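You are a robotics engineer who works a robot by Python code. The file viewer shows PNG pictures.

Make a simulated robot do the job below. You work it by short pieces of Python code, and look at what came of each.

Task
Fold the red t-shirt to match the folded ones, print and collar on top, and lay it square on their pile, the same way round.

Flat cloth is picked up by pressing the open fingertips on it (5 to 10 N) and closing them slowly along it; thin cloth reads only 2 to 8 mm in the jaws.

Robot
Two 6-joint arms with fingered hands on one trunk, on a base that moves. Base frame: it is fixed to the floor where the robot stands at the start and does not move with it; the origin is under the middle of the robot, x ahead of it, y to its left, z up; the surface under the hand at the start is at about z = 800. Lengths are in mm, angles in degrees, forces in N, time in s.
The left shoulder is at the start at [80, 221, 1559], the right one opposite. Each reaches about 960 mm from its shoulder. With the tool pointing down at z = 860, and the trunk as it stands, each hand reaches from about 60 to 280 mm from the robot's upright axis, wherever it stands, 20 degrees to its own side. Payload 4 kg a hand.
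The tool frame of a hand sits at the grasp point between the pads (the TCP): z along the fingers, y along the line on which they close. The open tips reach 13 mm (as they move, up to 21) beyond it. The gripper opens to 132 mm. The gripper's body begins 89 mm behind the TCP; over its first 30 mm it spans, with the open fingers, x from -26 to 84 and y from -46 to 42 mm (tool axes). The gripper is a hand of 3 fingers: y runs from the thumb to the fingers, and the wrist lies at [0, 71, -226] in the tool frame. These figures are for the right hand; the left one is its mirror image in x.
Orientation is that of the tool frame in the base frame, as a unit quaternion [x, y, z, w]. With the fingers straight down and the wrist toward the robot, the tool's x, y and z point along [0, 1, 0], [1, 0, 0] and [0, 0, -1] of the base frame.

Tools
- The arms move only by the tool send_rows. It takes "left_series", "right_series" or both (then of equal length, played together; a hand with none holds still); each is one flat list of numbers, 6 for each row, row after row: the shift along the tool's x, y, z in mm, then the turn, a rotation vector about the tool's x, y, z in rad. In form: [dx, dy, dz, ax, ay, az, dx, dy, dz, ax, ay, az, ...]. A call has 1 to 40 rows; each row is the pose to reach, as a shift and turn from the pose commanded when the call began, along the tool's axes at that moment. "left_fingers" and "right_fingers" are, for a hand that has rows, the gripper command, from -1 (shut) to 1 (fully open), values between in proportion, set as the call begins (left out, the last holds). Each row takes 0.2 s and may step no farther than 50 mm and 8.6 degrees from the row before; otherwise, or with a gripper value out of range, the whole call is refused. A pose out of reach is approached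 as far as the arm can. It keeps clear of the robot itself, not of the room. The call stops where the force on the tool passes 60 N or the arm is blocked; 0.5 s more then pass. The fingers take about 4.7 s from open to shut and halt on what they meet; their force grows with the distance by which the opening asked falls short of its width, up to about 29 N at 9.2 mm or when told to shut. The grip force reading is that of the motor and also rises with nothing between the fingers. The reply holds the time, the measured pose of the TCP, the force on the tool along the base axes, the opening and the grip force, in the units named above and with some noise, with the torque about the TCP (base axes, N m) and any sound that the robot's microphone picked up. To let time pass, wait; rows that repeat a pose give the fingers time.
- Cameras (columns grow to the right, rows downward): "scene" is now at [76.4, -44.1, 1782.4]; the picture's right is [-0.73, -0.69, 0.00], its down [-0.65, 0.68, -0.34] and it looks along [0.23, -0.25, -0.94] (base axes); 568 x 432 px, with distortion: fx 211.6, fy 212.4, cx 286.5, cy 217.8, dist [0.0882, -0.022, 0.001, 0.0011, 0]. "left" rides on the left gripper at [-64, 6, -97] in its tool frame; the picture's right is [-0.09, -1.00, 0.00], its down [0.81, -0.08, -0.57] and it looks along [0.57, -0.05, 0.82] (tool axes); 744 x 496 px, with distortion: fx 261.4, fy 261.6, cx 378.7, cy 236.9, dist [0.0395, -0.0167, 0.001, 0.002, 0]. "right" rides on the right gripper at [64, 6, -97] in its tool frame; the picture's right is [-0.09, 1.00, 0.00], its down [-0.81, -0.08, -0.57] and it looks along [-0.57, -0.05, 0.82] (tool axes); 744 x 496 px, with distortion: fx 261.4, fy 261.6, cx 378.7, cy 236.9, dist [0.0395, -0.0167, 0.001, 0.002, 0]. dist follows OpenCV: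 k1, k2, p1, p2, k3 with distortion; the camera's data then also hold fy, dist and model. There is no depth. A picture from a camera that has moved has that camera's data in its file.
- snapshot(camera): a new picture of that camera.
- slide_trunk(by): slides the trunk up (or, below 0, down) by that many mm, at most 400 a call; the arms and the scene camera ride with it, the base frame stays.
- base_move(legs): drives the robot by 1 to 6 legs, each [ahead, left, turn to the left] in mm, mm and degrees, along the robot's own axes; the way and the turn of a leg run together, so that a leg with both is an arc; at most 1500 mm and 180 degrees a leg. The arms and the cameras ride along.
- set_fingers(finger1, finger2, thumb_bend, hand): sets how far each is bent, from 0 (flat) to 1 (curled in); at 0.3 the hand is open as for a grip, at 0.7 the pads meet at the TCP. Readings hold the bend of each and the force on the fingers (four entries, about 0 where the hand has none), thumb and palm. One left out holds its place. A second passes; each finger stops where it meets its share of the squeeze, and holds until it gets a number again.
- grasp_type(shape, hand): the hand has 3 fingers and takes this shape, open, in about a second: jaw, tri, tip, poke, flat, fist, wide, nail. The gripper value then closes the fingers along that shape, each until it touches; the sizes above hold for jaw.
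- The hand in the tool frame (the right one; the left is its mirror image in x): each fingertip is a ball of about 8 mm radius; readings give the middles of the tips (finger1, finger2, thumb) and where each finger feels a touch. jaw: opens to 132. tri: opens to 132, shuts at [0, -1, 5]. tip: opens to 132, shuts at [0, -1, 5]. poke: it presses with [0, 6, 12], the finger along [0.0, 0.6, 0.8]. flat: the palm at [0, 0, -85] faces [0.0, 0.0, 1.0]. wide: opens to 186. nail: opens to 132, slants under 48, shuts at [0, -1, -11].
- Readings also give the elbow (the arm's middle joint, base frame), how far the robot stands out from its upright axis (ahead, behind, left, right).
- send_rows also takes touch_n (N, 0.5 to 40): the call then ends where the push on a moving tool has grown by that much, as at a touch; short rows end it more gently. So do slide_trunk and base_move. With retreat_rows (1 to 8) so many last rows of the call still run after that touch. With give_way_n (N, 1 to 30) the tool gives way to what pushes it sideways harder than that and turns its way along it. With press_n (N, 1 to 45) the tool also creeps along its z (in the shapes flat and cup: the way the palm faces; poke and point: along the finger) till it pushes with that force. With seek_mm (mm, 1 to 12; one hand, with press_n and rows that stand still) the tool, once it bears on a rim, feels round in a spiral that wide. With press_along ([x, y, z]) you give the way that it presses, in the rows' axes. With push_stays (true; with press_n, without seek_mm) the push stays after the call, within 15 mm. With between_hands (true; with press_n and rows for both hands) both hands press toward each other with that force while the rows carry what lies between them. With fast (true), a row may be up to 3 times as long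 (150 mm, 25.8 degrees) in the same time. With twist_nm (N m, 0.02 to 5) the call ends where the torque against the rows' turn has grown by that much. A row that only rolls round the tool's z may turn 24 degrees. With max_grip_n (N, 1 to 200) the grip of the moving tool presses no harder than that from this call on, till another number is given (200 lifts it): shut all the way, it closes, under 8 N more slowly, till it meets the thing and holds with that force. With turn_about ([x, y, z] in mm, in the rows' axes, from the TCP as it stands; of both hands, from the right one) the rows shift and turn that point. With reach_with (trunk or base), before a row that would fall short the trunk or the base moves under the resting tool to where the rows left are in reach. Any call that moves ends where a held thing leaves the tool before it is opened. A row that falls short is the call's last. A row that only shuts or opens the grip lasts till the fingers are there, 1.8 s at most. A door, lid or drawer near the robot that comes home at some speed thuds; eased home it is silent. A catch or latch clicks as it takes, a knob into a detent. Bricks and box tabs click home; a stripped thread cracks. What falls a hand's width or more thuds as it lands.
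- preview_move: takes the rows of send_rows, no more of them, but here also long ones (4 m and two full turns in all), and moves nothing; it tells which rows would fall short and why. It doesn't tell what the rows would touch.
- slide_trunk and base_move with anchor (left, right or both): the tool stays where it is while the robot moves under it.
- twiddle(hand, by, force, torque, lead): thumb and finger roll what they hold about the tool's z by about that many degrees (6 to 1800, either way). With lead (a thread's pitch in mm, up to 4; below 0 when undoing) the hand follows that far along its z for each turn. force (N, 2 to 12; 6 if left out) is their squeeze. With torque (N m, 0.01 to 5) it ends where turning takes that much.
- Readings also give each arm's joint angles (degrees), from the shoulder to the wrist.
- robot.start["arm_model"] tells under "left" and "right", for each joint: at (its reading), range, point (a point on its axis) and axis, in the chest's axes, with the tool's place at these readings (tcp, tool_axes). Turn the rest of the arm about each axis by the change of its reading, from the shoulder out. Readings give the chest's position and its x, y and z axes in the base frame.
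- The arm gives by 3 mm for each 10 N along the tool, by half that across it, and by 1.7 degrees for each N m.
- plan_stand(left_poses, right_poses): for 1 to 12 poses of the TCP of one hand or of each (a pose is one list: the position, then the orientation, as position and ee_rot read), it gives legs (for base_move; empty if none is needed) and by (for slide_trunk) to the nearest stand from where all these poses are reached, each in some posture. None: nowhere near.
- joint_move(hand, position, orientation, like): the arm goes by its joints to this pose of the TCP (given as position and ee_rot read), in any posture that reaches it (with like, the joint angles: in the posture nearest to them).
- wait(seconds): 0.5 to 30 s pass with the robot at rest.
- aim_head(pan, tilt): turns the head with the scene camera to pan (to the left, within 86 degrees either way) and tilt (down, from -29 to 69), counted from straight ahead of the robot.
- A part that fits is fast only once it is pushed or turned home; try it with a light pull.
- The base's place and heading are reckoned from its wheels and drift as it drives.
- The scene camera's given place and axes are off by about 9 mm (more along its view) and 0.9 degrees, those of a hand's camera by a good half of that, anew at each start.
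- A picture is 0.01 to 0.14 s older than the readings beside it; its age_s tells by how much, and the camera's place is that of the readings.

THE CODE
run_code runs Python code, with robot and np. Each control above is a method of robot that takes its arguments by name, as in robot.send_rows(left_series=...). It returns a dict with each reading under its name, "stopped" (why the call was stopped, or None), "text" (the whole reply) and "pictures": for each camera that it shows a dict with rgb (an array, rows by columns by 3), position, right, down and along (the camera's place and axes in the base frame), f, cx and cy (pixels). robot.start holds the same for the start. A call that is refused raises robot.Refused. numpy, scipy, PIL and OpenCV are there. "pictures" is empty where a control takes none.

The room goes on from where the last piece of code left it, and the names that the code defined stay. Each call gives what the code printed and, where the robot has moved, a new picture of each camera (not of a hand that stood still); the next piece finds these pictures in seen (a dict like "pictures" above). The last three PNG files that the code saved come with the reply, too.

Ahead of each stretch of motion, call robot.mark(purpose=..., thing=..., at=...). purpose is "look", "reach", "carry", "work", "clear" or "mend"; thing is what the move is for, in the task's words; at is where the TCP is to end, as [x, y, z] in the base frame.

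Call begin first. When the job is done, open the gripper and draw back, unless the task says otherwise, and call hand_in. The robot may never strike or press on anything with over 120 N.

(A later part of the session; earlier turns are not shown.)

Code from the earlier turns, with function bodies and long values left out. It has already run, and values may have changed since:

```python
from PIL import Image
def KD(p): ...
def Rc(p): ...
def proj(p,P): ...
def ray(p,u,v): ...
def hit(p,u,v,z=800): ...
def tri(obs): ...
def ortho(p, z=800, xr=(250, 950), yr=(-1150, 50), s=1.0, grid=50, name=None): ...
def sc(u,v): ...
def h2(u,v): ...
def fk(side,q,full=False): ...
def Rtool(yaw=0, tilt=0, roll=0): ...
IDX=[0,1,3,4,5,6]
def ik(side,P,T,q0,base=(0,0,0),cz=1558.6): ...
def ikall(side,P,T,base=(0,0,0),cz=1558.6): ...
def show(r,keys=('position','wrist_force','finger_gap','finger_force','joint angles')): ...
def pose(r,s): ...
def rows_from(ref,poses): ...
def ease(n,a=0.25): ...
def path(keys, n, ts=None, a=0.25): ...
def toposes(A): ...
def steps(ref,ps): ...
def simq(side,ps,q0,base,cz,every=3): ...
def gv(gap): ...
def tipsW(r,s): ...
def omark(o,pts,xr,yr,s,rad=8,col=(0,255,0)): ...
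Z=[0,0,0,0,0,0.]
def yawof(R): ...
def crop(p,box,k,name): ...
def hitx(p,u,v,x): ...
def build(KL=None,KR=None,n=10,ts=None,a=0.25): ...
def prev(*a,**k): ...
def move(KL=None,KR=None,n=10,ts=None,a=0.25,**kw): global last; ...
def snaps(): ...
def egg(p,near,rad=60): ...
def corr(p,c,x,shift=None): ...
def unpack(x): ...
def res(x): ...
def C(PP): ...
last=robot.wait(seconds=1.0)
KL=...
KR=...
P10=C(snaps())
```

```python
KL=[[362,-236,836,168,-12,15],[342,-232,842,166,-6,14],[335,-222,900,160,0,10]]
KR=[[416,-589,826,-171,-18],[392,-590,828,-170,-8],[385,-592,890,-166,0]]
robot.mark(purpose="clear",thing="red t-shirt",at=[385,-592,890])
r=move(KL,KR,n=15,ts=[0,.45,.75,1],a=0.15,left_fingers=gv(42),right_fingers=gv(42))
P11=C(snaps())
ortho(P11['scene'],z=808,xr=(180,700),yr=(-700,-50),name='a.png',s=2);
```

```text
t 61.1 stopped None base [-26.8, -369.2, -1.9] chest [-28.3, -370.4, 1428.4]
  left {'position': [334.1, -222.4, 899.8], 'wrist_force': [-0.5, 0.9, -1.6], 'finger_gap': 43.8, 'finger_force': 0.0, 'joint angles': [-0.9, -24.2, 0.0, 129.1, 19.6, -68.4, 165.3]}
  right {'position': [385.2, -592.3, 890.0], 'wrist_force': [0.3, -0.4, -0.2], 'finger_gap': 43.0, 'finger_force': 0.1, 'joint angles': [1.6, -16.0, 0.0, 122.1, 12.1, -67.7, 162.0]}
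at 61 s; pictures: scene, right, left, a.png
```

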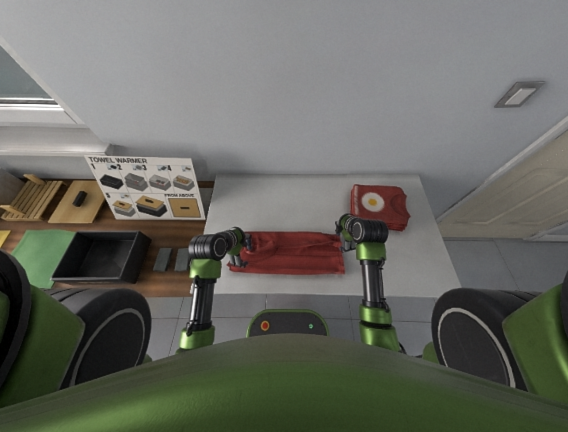

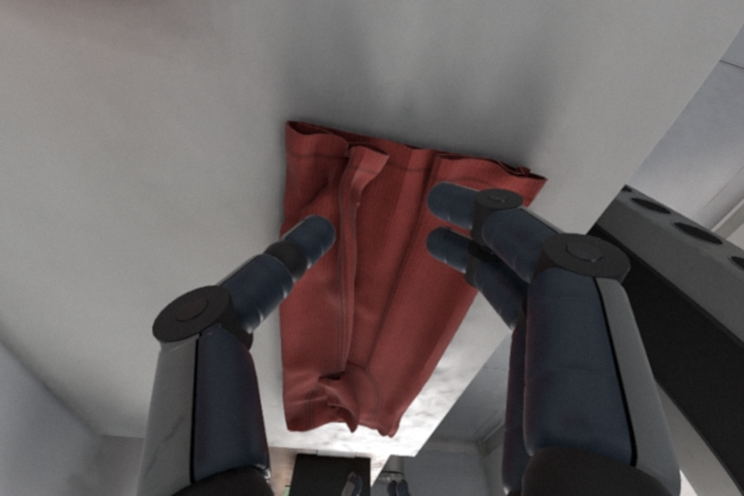

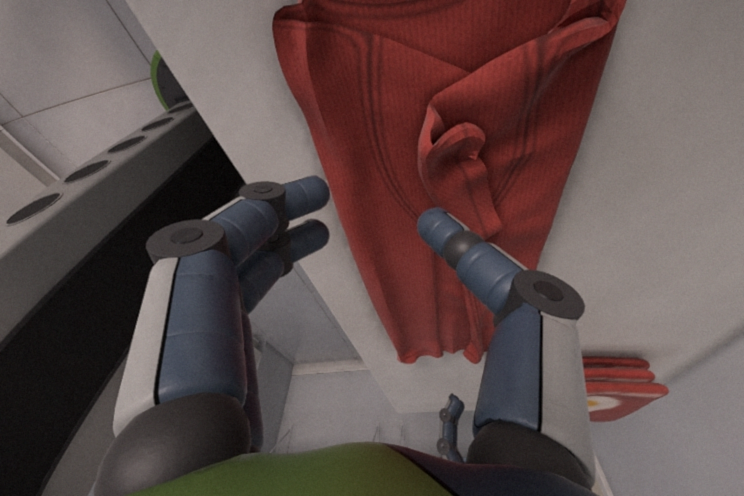

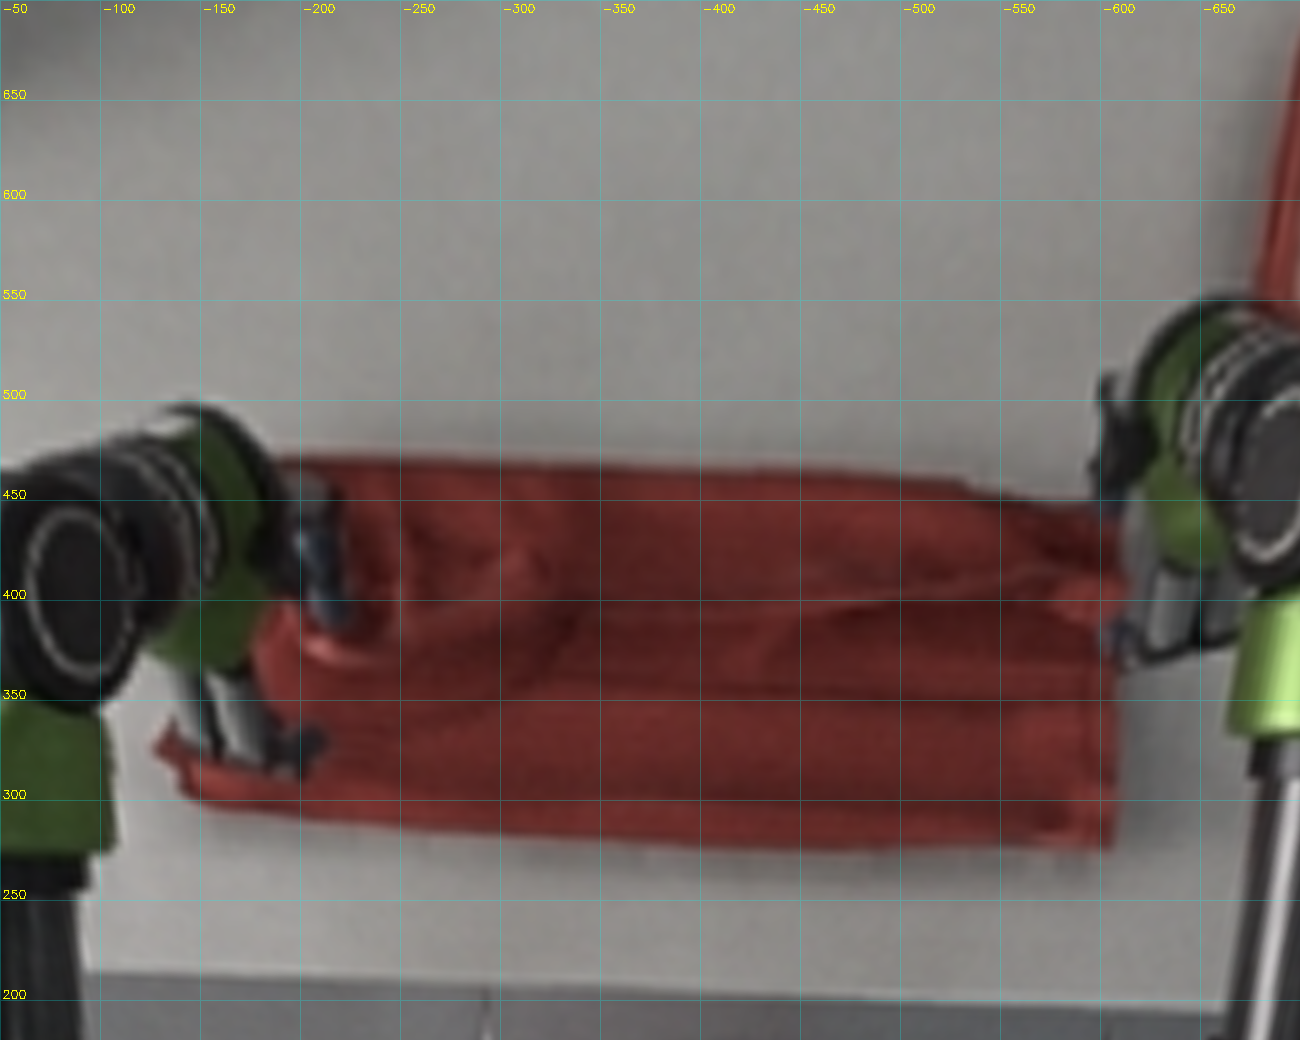

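```python
crop(P11['left'],(260,0,660,300),3,'a.png');crop(P11['right'],(260,330,440,460),7,'b.png')
o1=ortho(P11['left'],z=810,xr=(250,520),yr=(-400,-110),s=2.5);o2=ortho(P11['right'],z=808,xr=(250,520),yr=(-640,-350),s=2.5)
Image.fromarray(np.hstack([o1,o2])).save('c.png')
```

```text
at 61 s; pictures: a.png, b.png, c.png
```

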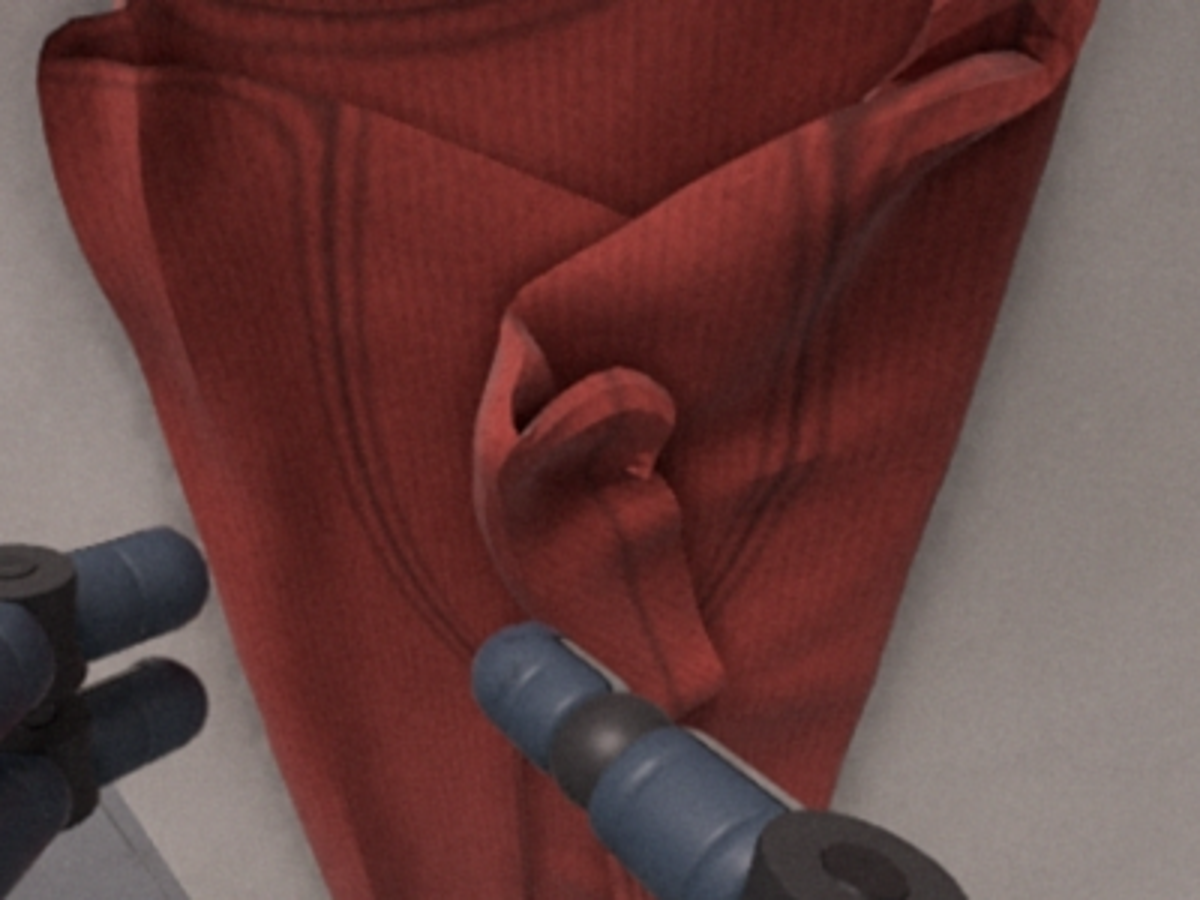

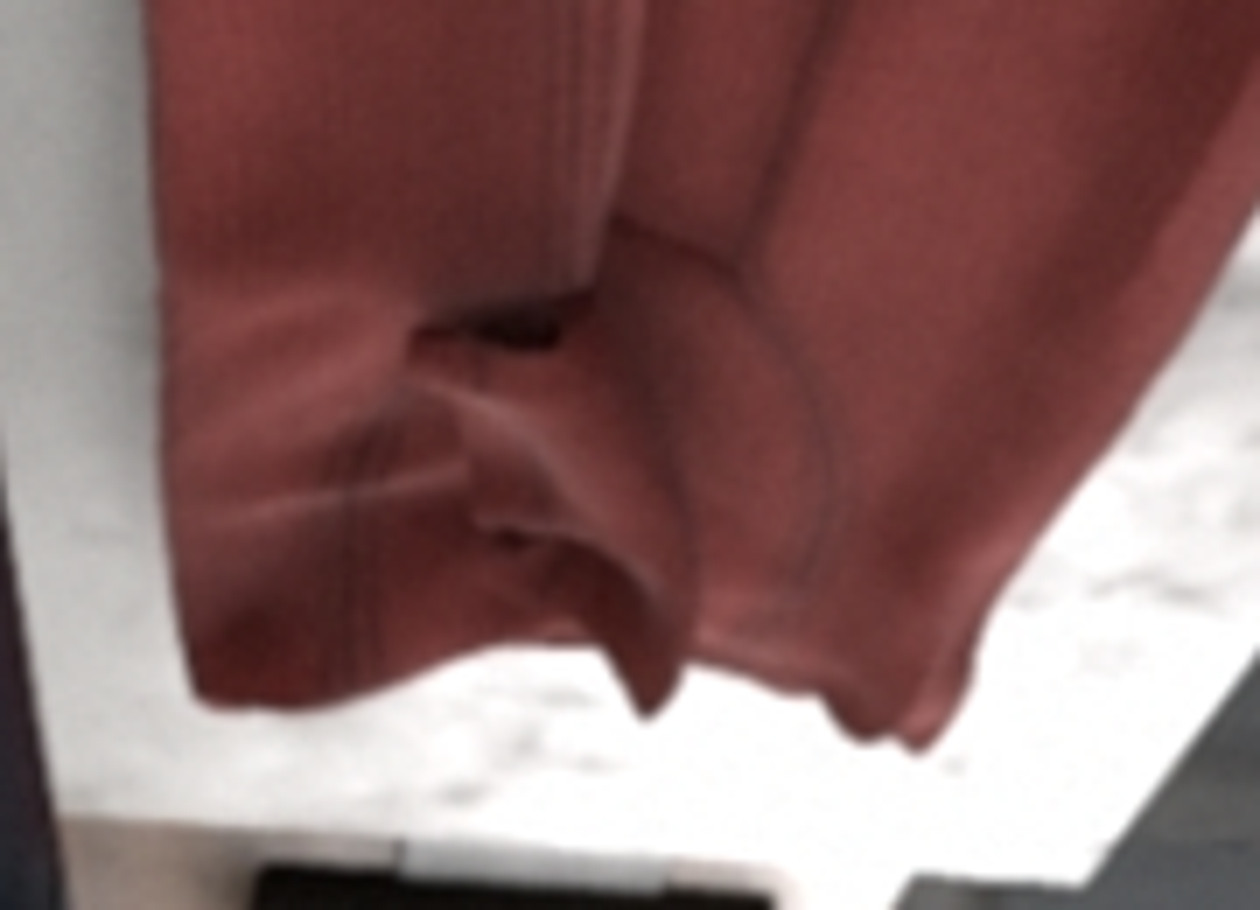

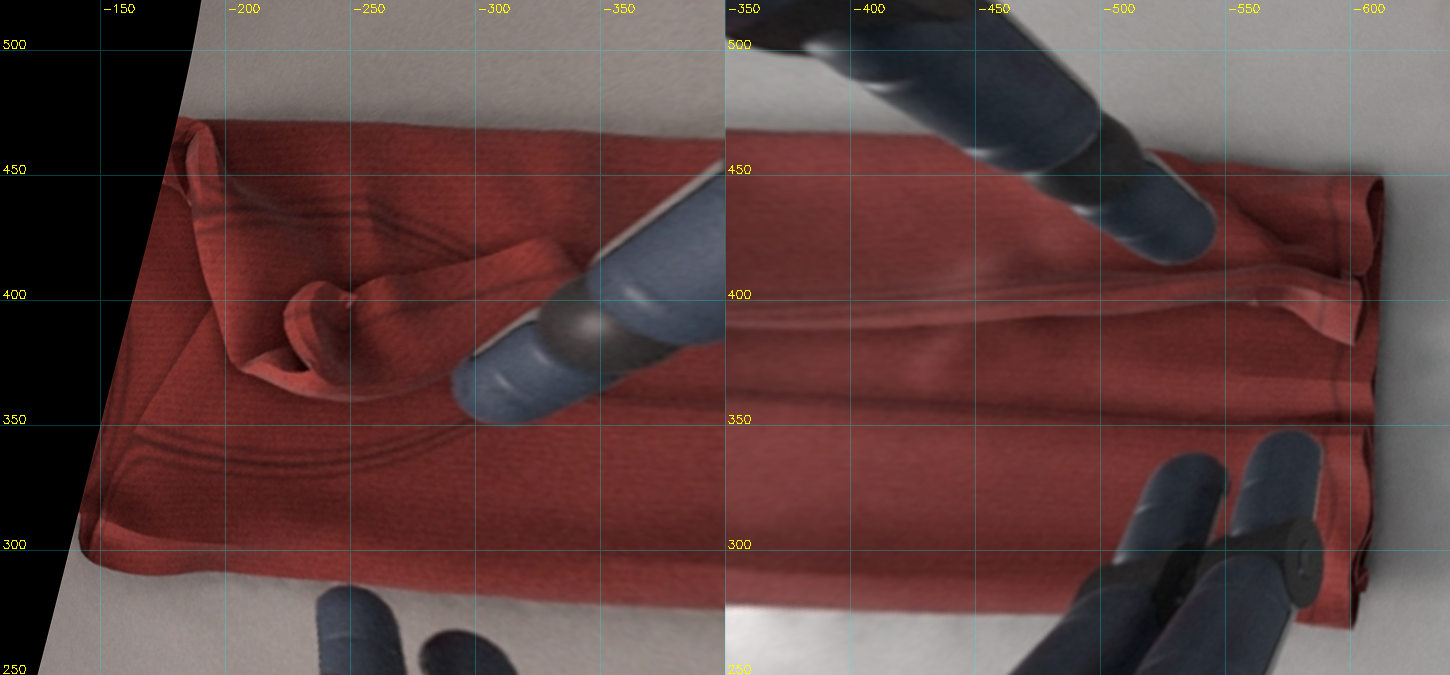

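```python
def cp(box,k,u,v): return (box[0]+(u+.5)/k-.5,box[1]+(v+.5)/k-.5)
A=lambda u,v:(P11['left'],*cp((260,0),3,u,v));B=lambda u,v:(P11['right'],*cp((260,330),7,u,v))
for n_,a,b in(('cuff low corner',(722,685),(410,380)),('cuff low corner b',(722,685),(410,332)),('cuff mid',(675,495),(465,465)),('tip loop',(675,410),(478,520)),('apex top',(510,320),(648,718)),('apex top b',(480,420),(648,718)),('near roll',(60,40),(915,750)),('far shoulder',(1040,65),(205,700))):
    X_,e=tri([A(*a),B(*b)]);print(n_,np.round(X_),e)
base=last['robot x, y, heading'];ql=last['left_joint angles']
for k in([400,-272,834,155,8,8],[340,-262,836,155,8,8],[290,-255,840,152,8,10],[300,-255,900,140,0,5]):
    q,e=ik('left',k[:3],Rtool(*k[3:]),ql,base,1428);print(k,np.round(q[IDX]),round(e,1))
```

```text
cuff low corner [ 420. -315.  824.] [array([ 1., -0.]), array([ 0.6, -0.2])]
cuff low corner b [ 421. -320.  819.] [array([ 0.5, -0. ]), array([ 0.3, -0.1])]
cuff mid [ 409. -258.  813.] [array([ 2.2, -0.3]), array([ 1.1, -0.3])]
tip loop [ 407. -235.  813.] [array([ 0.3, -0. ]), array([ 0.1, -0.1])]
apex top [ 369. -199.  833.] [array([-3.5,  1.2]), array([-1.3,  0. ])]
apex top b [ 366. -214.  838.] [array([ 4.3, -1.3]), array([1.8, 0. ])]
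near roll [ 302. -143.  817.] [array([-3.5,  1.7]), array([-1.1, -0.5])]
far shoulder [ 458. -184.  828.] [array([ 5.7, -1.1]), array([ 1.4, -0.8])]
[400, -272, 834, 155, 8, 8] [-11.  -9. 107.  13. -68. 170.] 0.0
[340, -262, 836, 155, 8, 8] [-12. -18. 116.  13. -67. 171.] 0.0
[290, -255, 840, 152, 8, 10] [-11. -26. 121.  17. -67. 167.] 0.0
[300, -255, 900, 140, 0, 5] [-10. -28. 132.  22. -70. 153.] 0.0
at 61 s; pictures: none, as the robot has not moved
```

```python
def viathumb(p,yaw,tilt,roll,gap=105):
    R=Rtool(yaw,tilt,roll);return [*(np.array(p)-R@np.array([0,-(gap/2+9),4])),yaw,tilt,roll]
K1=[viathumb([432,-278,868],152,5,10),viathumb([438,-280,835],152,7,10)]
K2=[viathumb([432,-280,821],152,7,10),viathumb([400,-277,821.5],152,7,10),viathumb([365,-273,827],151,7,11),viathumb([336,-270,839],150,7,12),viathumb([330,-268,885],148,4,10)]
print(np.round(K1+K2))
prev(K1+K2,None,n=30)
```

```text
[[ 379. -249.  877.  152.    5.   10.]
 [ 385. -251.  846.  152.    7.   10.]
 [ 379. -251.  832.  152.    7.   10.]
 [ 347. -248.  833.  152.    7.   10.]
 [ 312. -243.  838.  151.    7.   11.]
 [ 284. -239.  850.  150.    7.   12.]
 [ 279. -235.  893.  148.    4.   10.]]
every row is in reach
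left fingertips at the last pose, as now bent (base frame): [[260.0, -210.0, 888.0], [247.0, -230.0, 892.0], [303.0, -251.0, 887.0]]
at 61 s; pictures: scene
```

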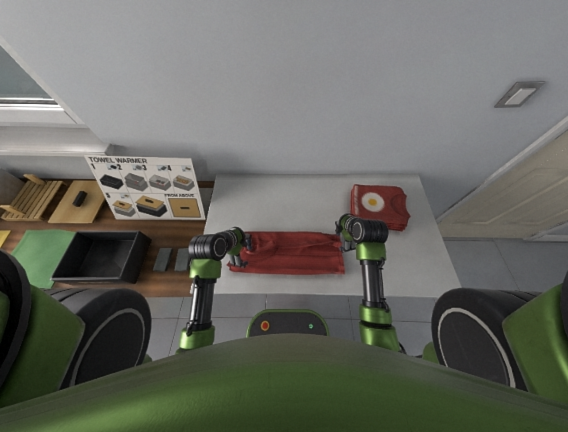

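```python
robot.mark(purpose="mend",thing="red t-shirt sleeve",at=[385,-251,846])
r=move(K1,None,n=11,left_fingers=gv(105));print(r['left_fingertips'],np.round(tipsW(r,'left')))
```

```text
t 63.7 stopped None base [-26.8, -369.2, -1.9] chest [-27.7, -370.4, 1428.4]
  left {'position': [385.3, -251.1, 845.8], 'wrist_force': [-0.2, 0.7, -0.6], 'finger_gap': 104.6, 'finger_force': 0.1, 'joint angles': [-6.1, -10.7, 0.0, 110.8, 19.5, -71.8, 162.5]}
  right {'position': [385.6, -592.3, 889.7], 'wrist_force': [0.2, -0.5, -0.3], 'finger_gap': 43.0, 'finger_force': 0.1, 'joint angles': [1.6, -16.0, 0.0, 122.0, 12.2, -67.7, 162.0]}
[[-11.9, 60.1, 4.9], [11.7, 59.3, 4.3], [-0.2, -62.0, 3.5]] [[ 337. -213.  846.]
 [ 327. -234.  851.]
 [ 439. -280.  835.]]
at 64 s; pictures: scene, left
```

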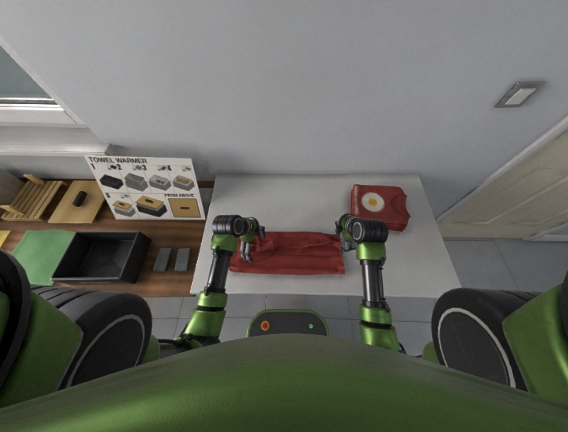

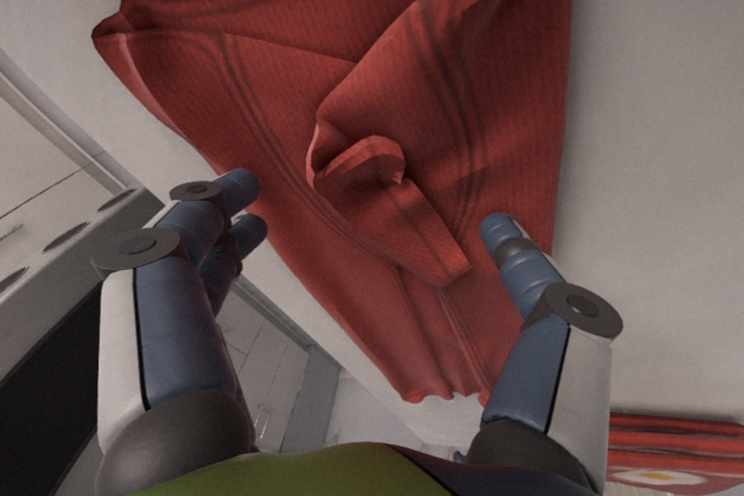

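```python
P12=C(snaps());crop(P12['left'],(290,60,560,320),4,'a.png')
for n_,a,b in(('low corner',(722,680),(471,267)),('mark',(640,470),(397,181)),('loop',(615,367),(378,136)),('apex',(515,305),(316,115)),('sleeve cross',(632,217),(356,62)),('seam bend',(812,462),(480,168))):
    X_,e=tri([A(*a),(P12['left'],*b)]);print(n_,np.round(X_),e)
```

```text
low corner [ 420. -316.  822.] [array([0.6, 1.1]), array([-0.8, -1.6])]
mark [ 397. -244.  822.] [array([0.1, 0.9]), array([-0.2, -1.2])]
loop [ 394. -223.  812.] [array([-0.1,  0.9]), array([-0.2, -1.2])]
apex [ 373. -203.  819.] [array([-0.1,  1.3]), array([-0.3, -1.7])]
sleeve cross [ 397. -193.  814.] [array([ 0.3, -0.9]), array([0. , 1.4])]
seam bend [ 436. -252.  819.] [array([ 0. , -0.6]), array([0.1, 0.9])]
at 64 s; pictures: a.png
```

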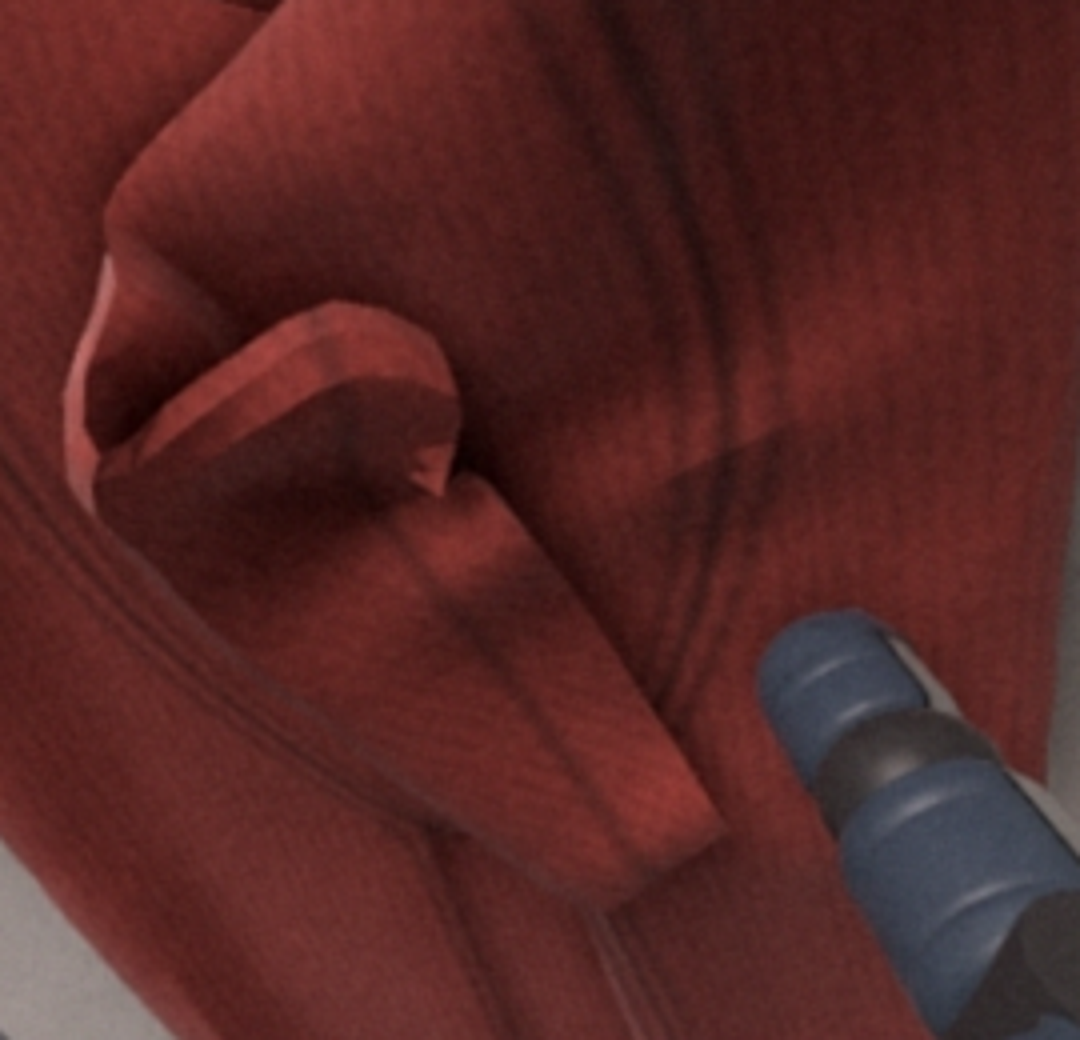

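```python
K2=[viathumb([426,-270,822],152,7,10),viathumb([398,-267,821.5],152,7,10),viathumb([362,-263,825],151,7,11),viathumb([330,-260,835],150,7,12),viathumb([320,-258,885],148,4,10)]
robot.mark(purpose="mend",thing="red t-shirt sleeve",at=[float(x) for x in K2[-1][:3]])
r=move(K2,None,n=16,ts=[0,.13,.3,.52,.75,1],a=0.12)
P13=C(snaps());ortho(P13['scene'],z=810,xr=(180,600),yr=(-700,-50),name='a.png',s=2);
```

```text
t 67.4 stopped None base [-26.8, -369.2, -1.9] chest [-28.4, -370.4, 1428.4]
  left {'position': [268.2, -224.6, 892.7], 'wrist_force': [0.3, 0.9, -1.1], 'finger_gap': 104.6, 'finger_force': 0.1, 'joint angles': [-1.8, -30.6, 0.0, 132.5, 24.0, -73.8, 154.6]}
  right {'position': [385.3, -592.3, 890.2], 'wrist_force': [0.2, -0.2, 0.2], 'finger_gap': 43.0, 'finger_force': 0.1, 'joint angles': [1.7, -15.9, 0.0, 122.1, 12.2, -67.8, 162.0]}
at 67 s; pictures: scene, left, a.png
```

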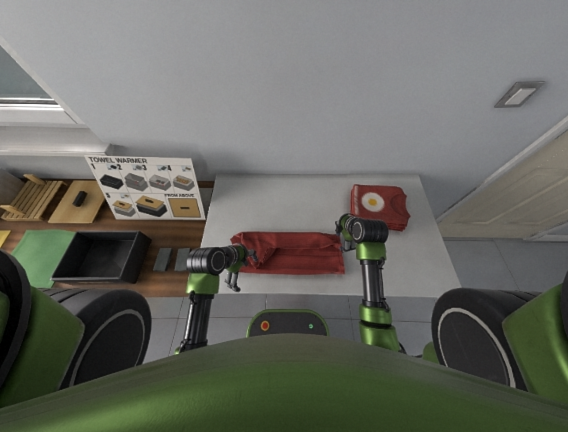

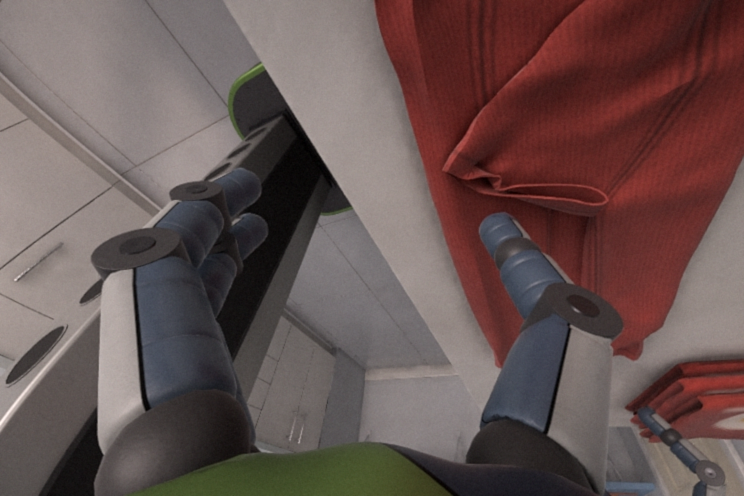

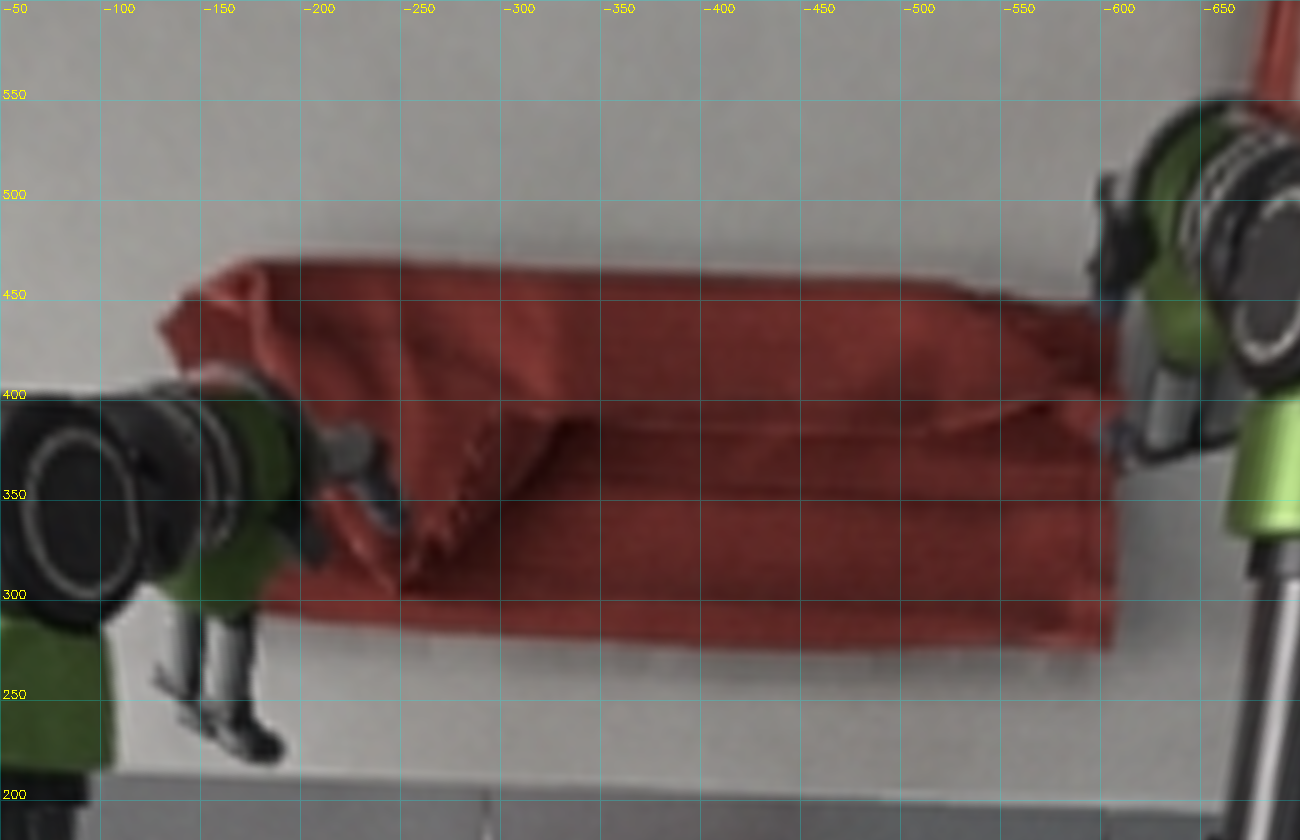

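```python
crop(P13['right'],(260,330,440,470),7,'b.png');crop(P13['left'],(400,0,744,300),3,'a.png')
```

```text
at 67 s; pictures: b.png, a.png
```

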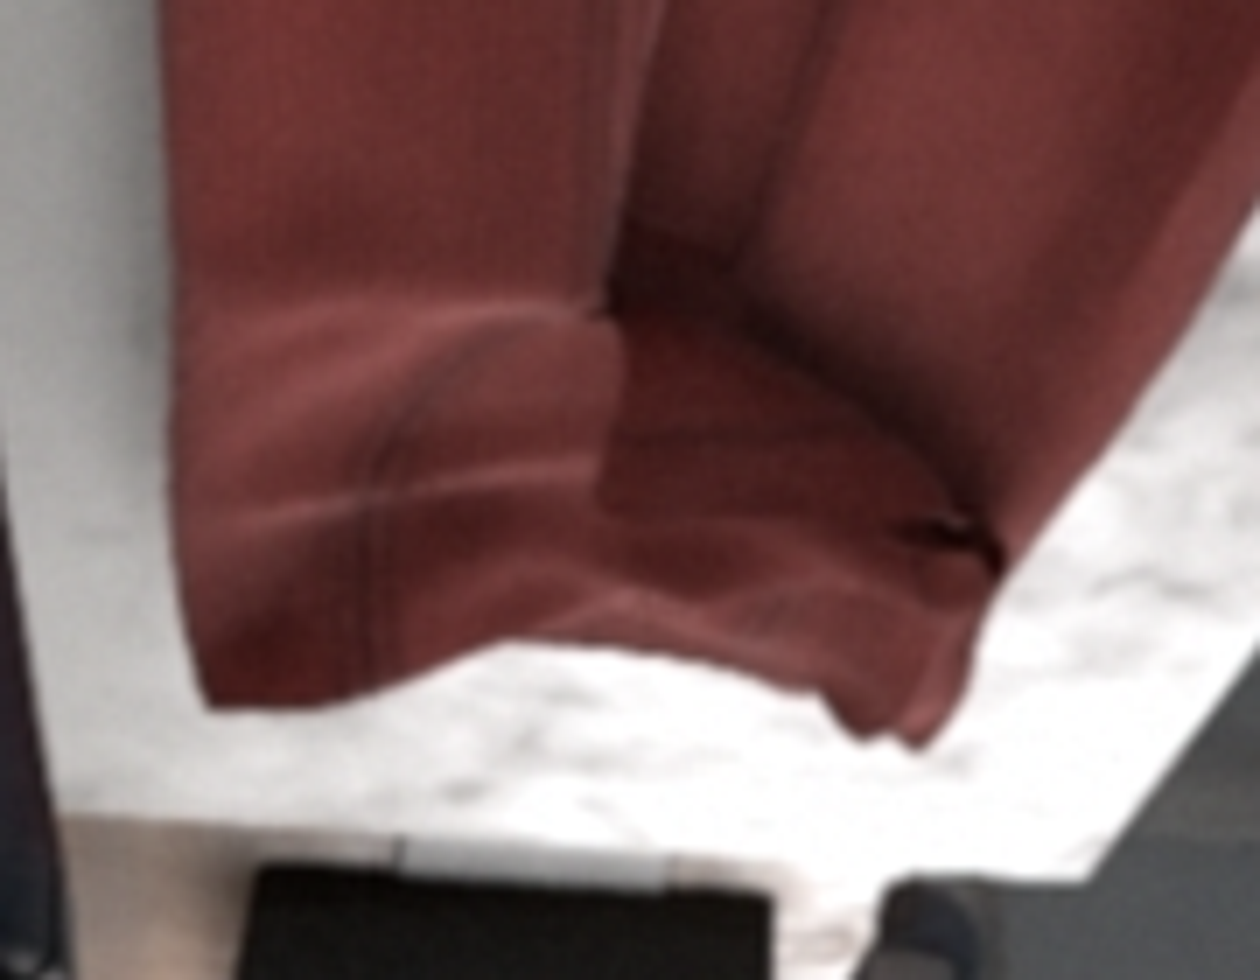

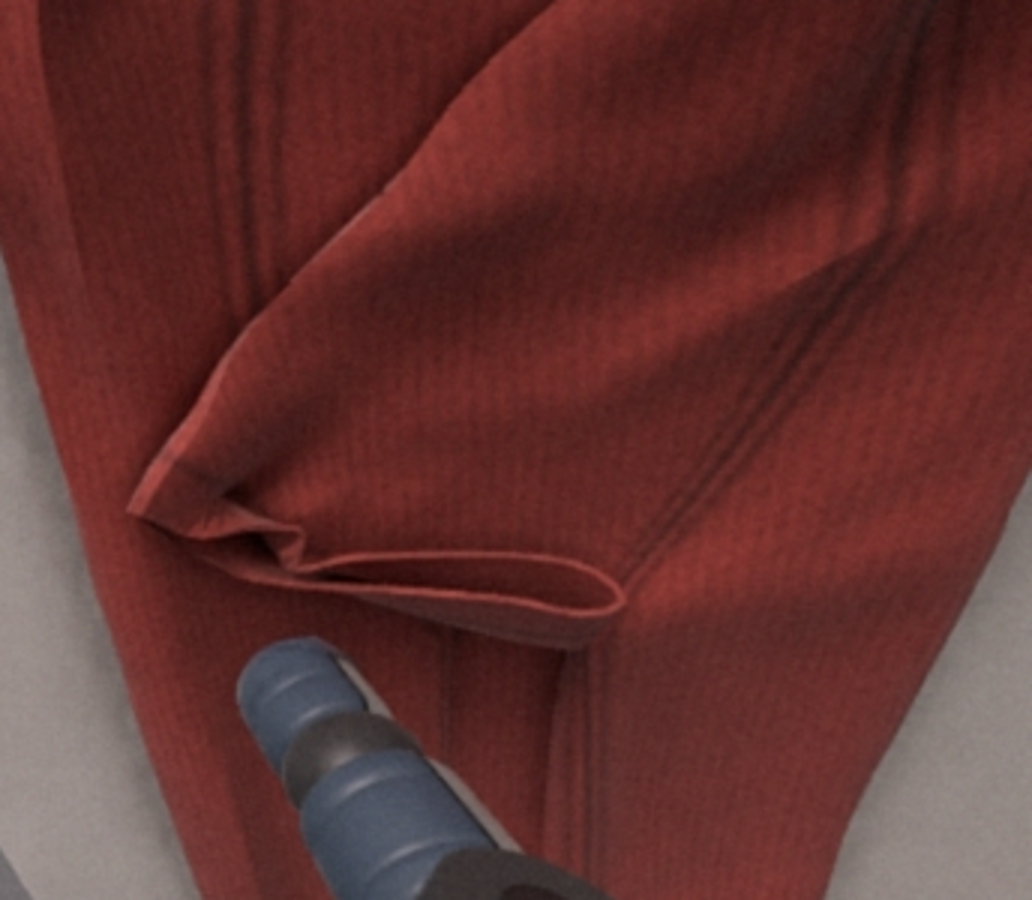

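```python
A=lambda u,v:(P13['left'],*cp((400,0),3,u,v));B=lambda u,v:(P13['right'],*cp((260,330),7,u,v))
for n_,a,b in(('corner',(622,600),(598,500)),('armpit',(580,650),(612,318)),('tip',(130,512),(1000,570)),('notch',(295,545),(900,530))):
    X_,e=tri([A(*a),B(*b)]);print(n_,np.round(X_),e)
def prevk(KL,KR):
    pl=pose(last,'left');pr=pose(last,'right')
    f=lambda K:toposes([np.array(list(k)+[0]*(6-len(k)),float) for k in K])
    t=robot.preview_move(left_series=rows_from(pl,f(KL)),right_series=rows_from(pr,f(KR)))['text']
    print('\n'.join(l for l in t.split('\n') if 'fingertips' not in l))
for yl,yr_ in((90,-90),(110,-90),(120,-80),(120,-100)):
    print(yl,yr_)
    KL=[[320,-380,870,130],[300,-520,870,yl],[300,-578,860,yl],[300,-578,820,yl],[305,-480,930,yl],[310,-380,990,yl],[315,-280,930,yl],[320,-175,845,yl]]
    KR=[[425,-600,890,-130],[425,-590,880,yr_],[425,-584,860,yr_],[425,-584,820,yr_],[430,-486,930,yr_],[435,-386,990,yr_],[440,-286,930,yr_],[445,-181,845,yr_]]
    prevk(KL,KR)
```

```text
corner [ 385. -301.  836.] [array([-0., -0.]), array([-0., -0.])]
armpit [ 386. -331.  820.] [array([ 1. , -0.2]), array([ 0.4, -0.1])]
tip [ 301. -250.  822.] [array([ 1.4, -0.9]), array([0.7, 0.2])]
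notch [ 328. -271.  825.] [array([-3.3,  1.6]), array([-1.6, -0. ])]
90 -90
every row is in reach
110 -90
every row is in reach
120 -80
left hand would fall short: row 2, 3, 4, 5 (row 2: joint 6 at its end (1 is at the shoulder); short by 61.0 mm and 3.0 degrees; another posture of the arm reaches the last pose; with reach_with the robot looks for a place from which the rows are in reach)
120 -100
left hand would fall short: row 2, 3, 4, 5 (row 2: joint 6 at its end (1 is at the shoulder); short by 61.0 mm and 4.0 degrees; another posture of the arm reaches the last pose; with reach_with the robot looks for a place from which the rows are in reach)
at 67 s; pictures: scene
```

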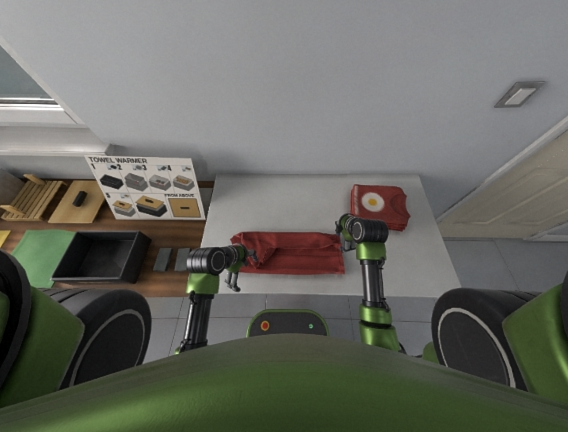

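```python
KL=[[295,-380,890,122,0,3],[300,-520,878,105,1,0],[301,-569,850,103,1,0]]
KR=[[415,-585,885,-125,0,0],[428,-575,872,-94,1,0],[428,-572,850,-88,1,0]]
prev(KL,KR,n=18,ts=[0,.42,.8,1])
robot.mark(purpose="reach",thing="red t-shirt hem",at=[301,-569,850])
r=move(KL,KR,n=18,ts=[0,.42,.8,1],left_fingers=gv(42),right_fingers=gv(42))
P14=C(snaps())
xr=(240,500);yr=(-660,-440);tp=np.r_[tipsW(r,'left'),tipsW(r,'right')]
o1=omark(ortho(P14['left'],z=809,xr=xr,yr=yr,s=3),tp,xr,yr,3);o2=omark(ortho(P14['right'],z=809,xr=xr,yr=yr,s=3),tp,xr,yr,3)
Image.fromarray(np.hstack([o1,o2])).save('a.png')
```

```text
every row is in reach
left fingertips at the last pose, as now bent (base frame): [[299.0, -508.0, 848.0], [276.0, -514.0, 848.0], [315.0, -630.0, 847.0]]
right fingertips at the last pose, as now bent (base frame): [[441.0, -601.0, 845.0], [417.0, -602.0, 845.0], [427.0, -542.0, 845.0]]
t 72.1 stopped None base [-26.8, -369.2, -1.9] chest [-27.0, -371.5, 1428.4]
  left {'position': [300.6, -569.9, 852.0], 'wrist_force': [-0.2, 0.5, -0.8], 'finger_gap': 42.0, 'finger_force': 0.1, 'joint angles': [-55.5, 5.6, 0.0, 94.2, 13.5, -62.9, 158.1]}
  right {'position': [428.1, -573.1, 849.3], 'wrist_force': [-0.4, -0.6, 1.5], 'finger_gap': 43.0, 'finger_force': 0.1, 'joint angles': [4.8, 1.0, 0.0, 99.1, 39.6, -103.3, 89.7]}
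at 72 s; pictures: scene, right, left, a.png
```

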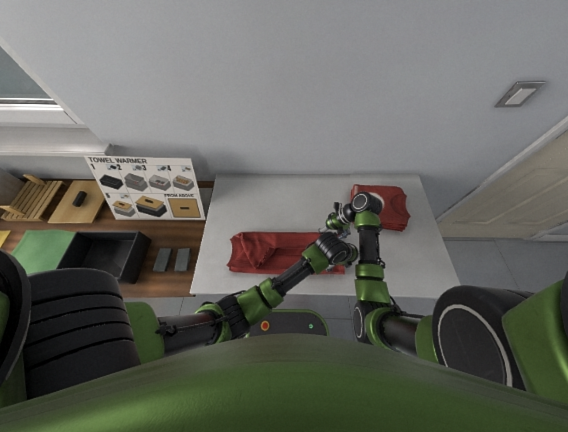

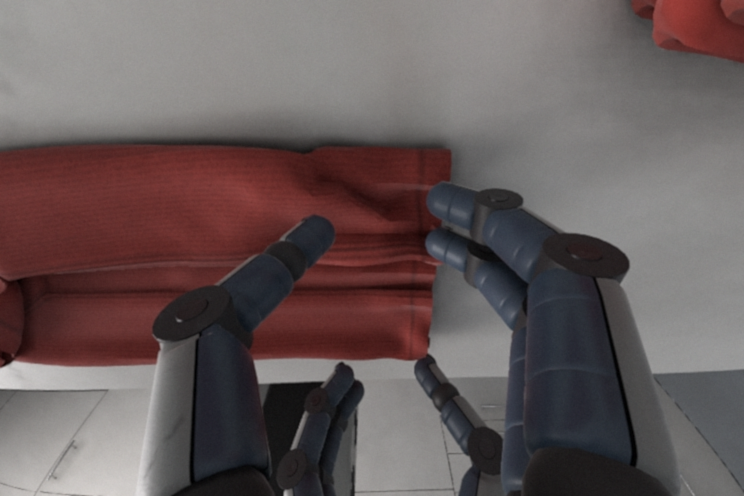

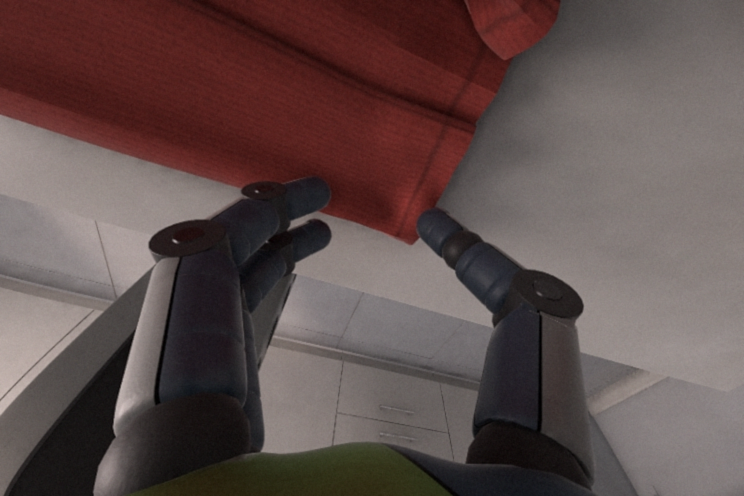

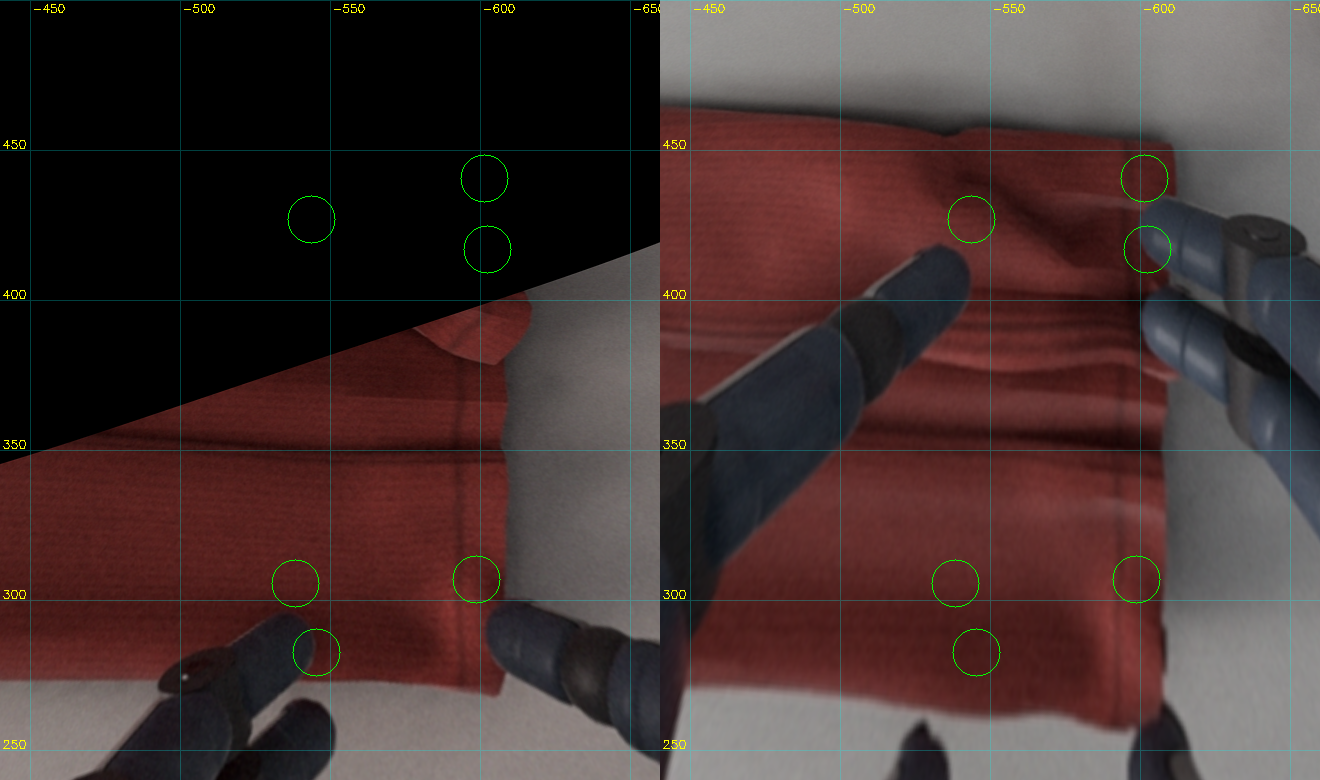

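```python
robot.mark(purpose="reach",thing="red t-shirt hem",at=[303,-570,819])
r=move([[303,-570,830,103,1,0]],[[429,-572.5,830,-88,1,0]],n=3)
r=last=robot.send_rows(left_series=Z*9,right_series=Z*9,press_n=8);show(r,('position','wrist_force','ft_torque','finger_gap','fingertips'))
robot.mark(purpose="work",thing="red t-shirt hem",at=r['left_position'])
r=last=robot.send_rows(left_series=Z*12,right_series=Z*12,press_n=8,left_fingers=-1,right_fingers=-1);show(r,('position','wrist_force','ft_torque','finger_gap','finger_force','fingertips'))
P15=C(snaps())
ortho(P15['scene'],z=810,xr=(180,600),yr=(-700,-50),name='a.png',s=2);
```

```text
t 73.2 stopped None base [-26.8, -369.2, -1.9] chest [-27.0, -371.5, 1428.4]
  left {'position': [303.0, -569.5, 830.1], 'wrist_force': [-0.2, 0.5, -0.8], 'finger_gap': 42.0, 'finger_force': 0.0, 'joint angles': [-55.2, 5.7, 0.0, 90.4, 14.2, -59.4, 156.8]}
  right {'position': [429.0, -572.2, 830.7], 'wrist_force': [0.3, -0.5, 1.0], 'finger_gap': 43.0, 'finger_force': 0.0, 'joint angles': [4.7, 1.1, 0.0, 96.0, 39.2, -100.8, 87.8]}
t 75.7 stopped None base [-26.8, -369.2, -1.9] chest [-28.8, -370.4, 1428.5]
  left {'position': [303.1, -570.6, 817.9], 'wrist_force': [-1.9, 2.1, 9.6], 'ft_torque': [-0.21, -0.1, 0.0], 'finger_gap': 40.6, 'fingertips': [[-12.7, 29.1, 6.2], [12.4, 28.8, 5.6], [0.2, -29.5, 3.6]]}
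  right {'position': [429.1, -572.1, 818.3], 'wrist_force': [-0.8, 0.2, 7.1], 'ft_torque': [0.15, -0.05, 0.01], 'finger_gap': 40.9, 'fingertips': [[12.0, 28.2, 5.7], [-12.3, 28.9, 4.7], [-0.3, -29.3, 4.0]]}
t 80.8 stopped None base [-26.7, -369.2, -1.9] chest [-28.4, -370.6, 1428.4]
  left {'position': [303.5, -569.7, 817.8], 'wrist_force': [-0.2, 2.0, 8.4], 'ft_torque': [-0.13, -0.07, 0.0], 'finger_gap': 1.8, 'finger_force': 29.1, 'fingertips': [[-12.1, 5.3, 5.1], [12.4, 4.1, 5.2], [0.0, -13.5, 3.3]]}
  right {'position': [429.9, -572.2, 817.6], 'wrist_force': [-0.6, -0.6, 7.6], 'ft_torque': [0.02, 0.04, 0.01], 'finger_gap': 3.5, 'finger_force': 28.9, 'fingertips': [[11.9, 2.7, 5.3], [-11.7, 4.0, 4.9], [0.0, -15.0, 3.8]]}
at 81 s; pictures: scene, right, left, a.png
```

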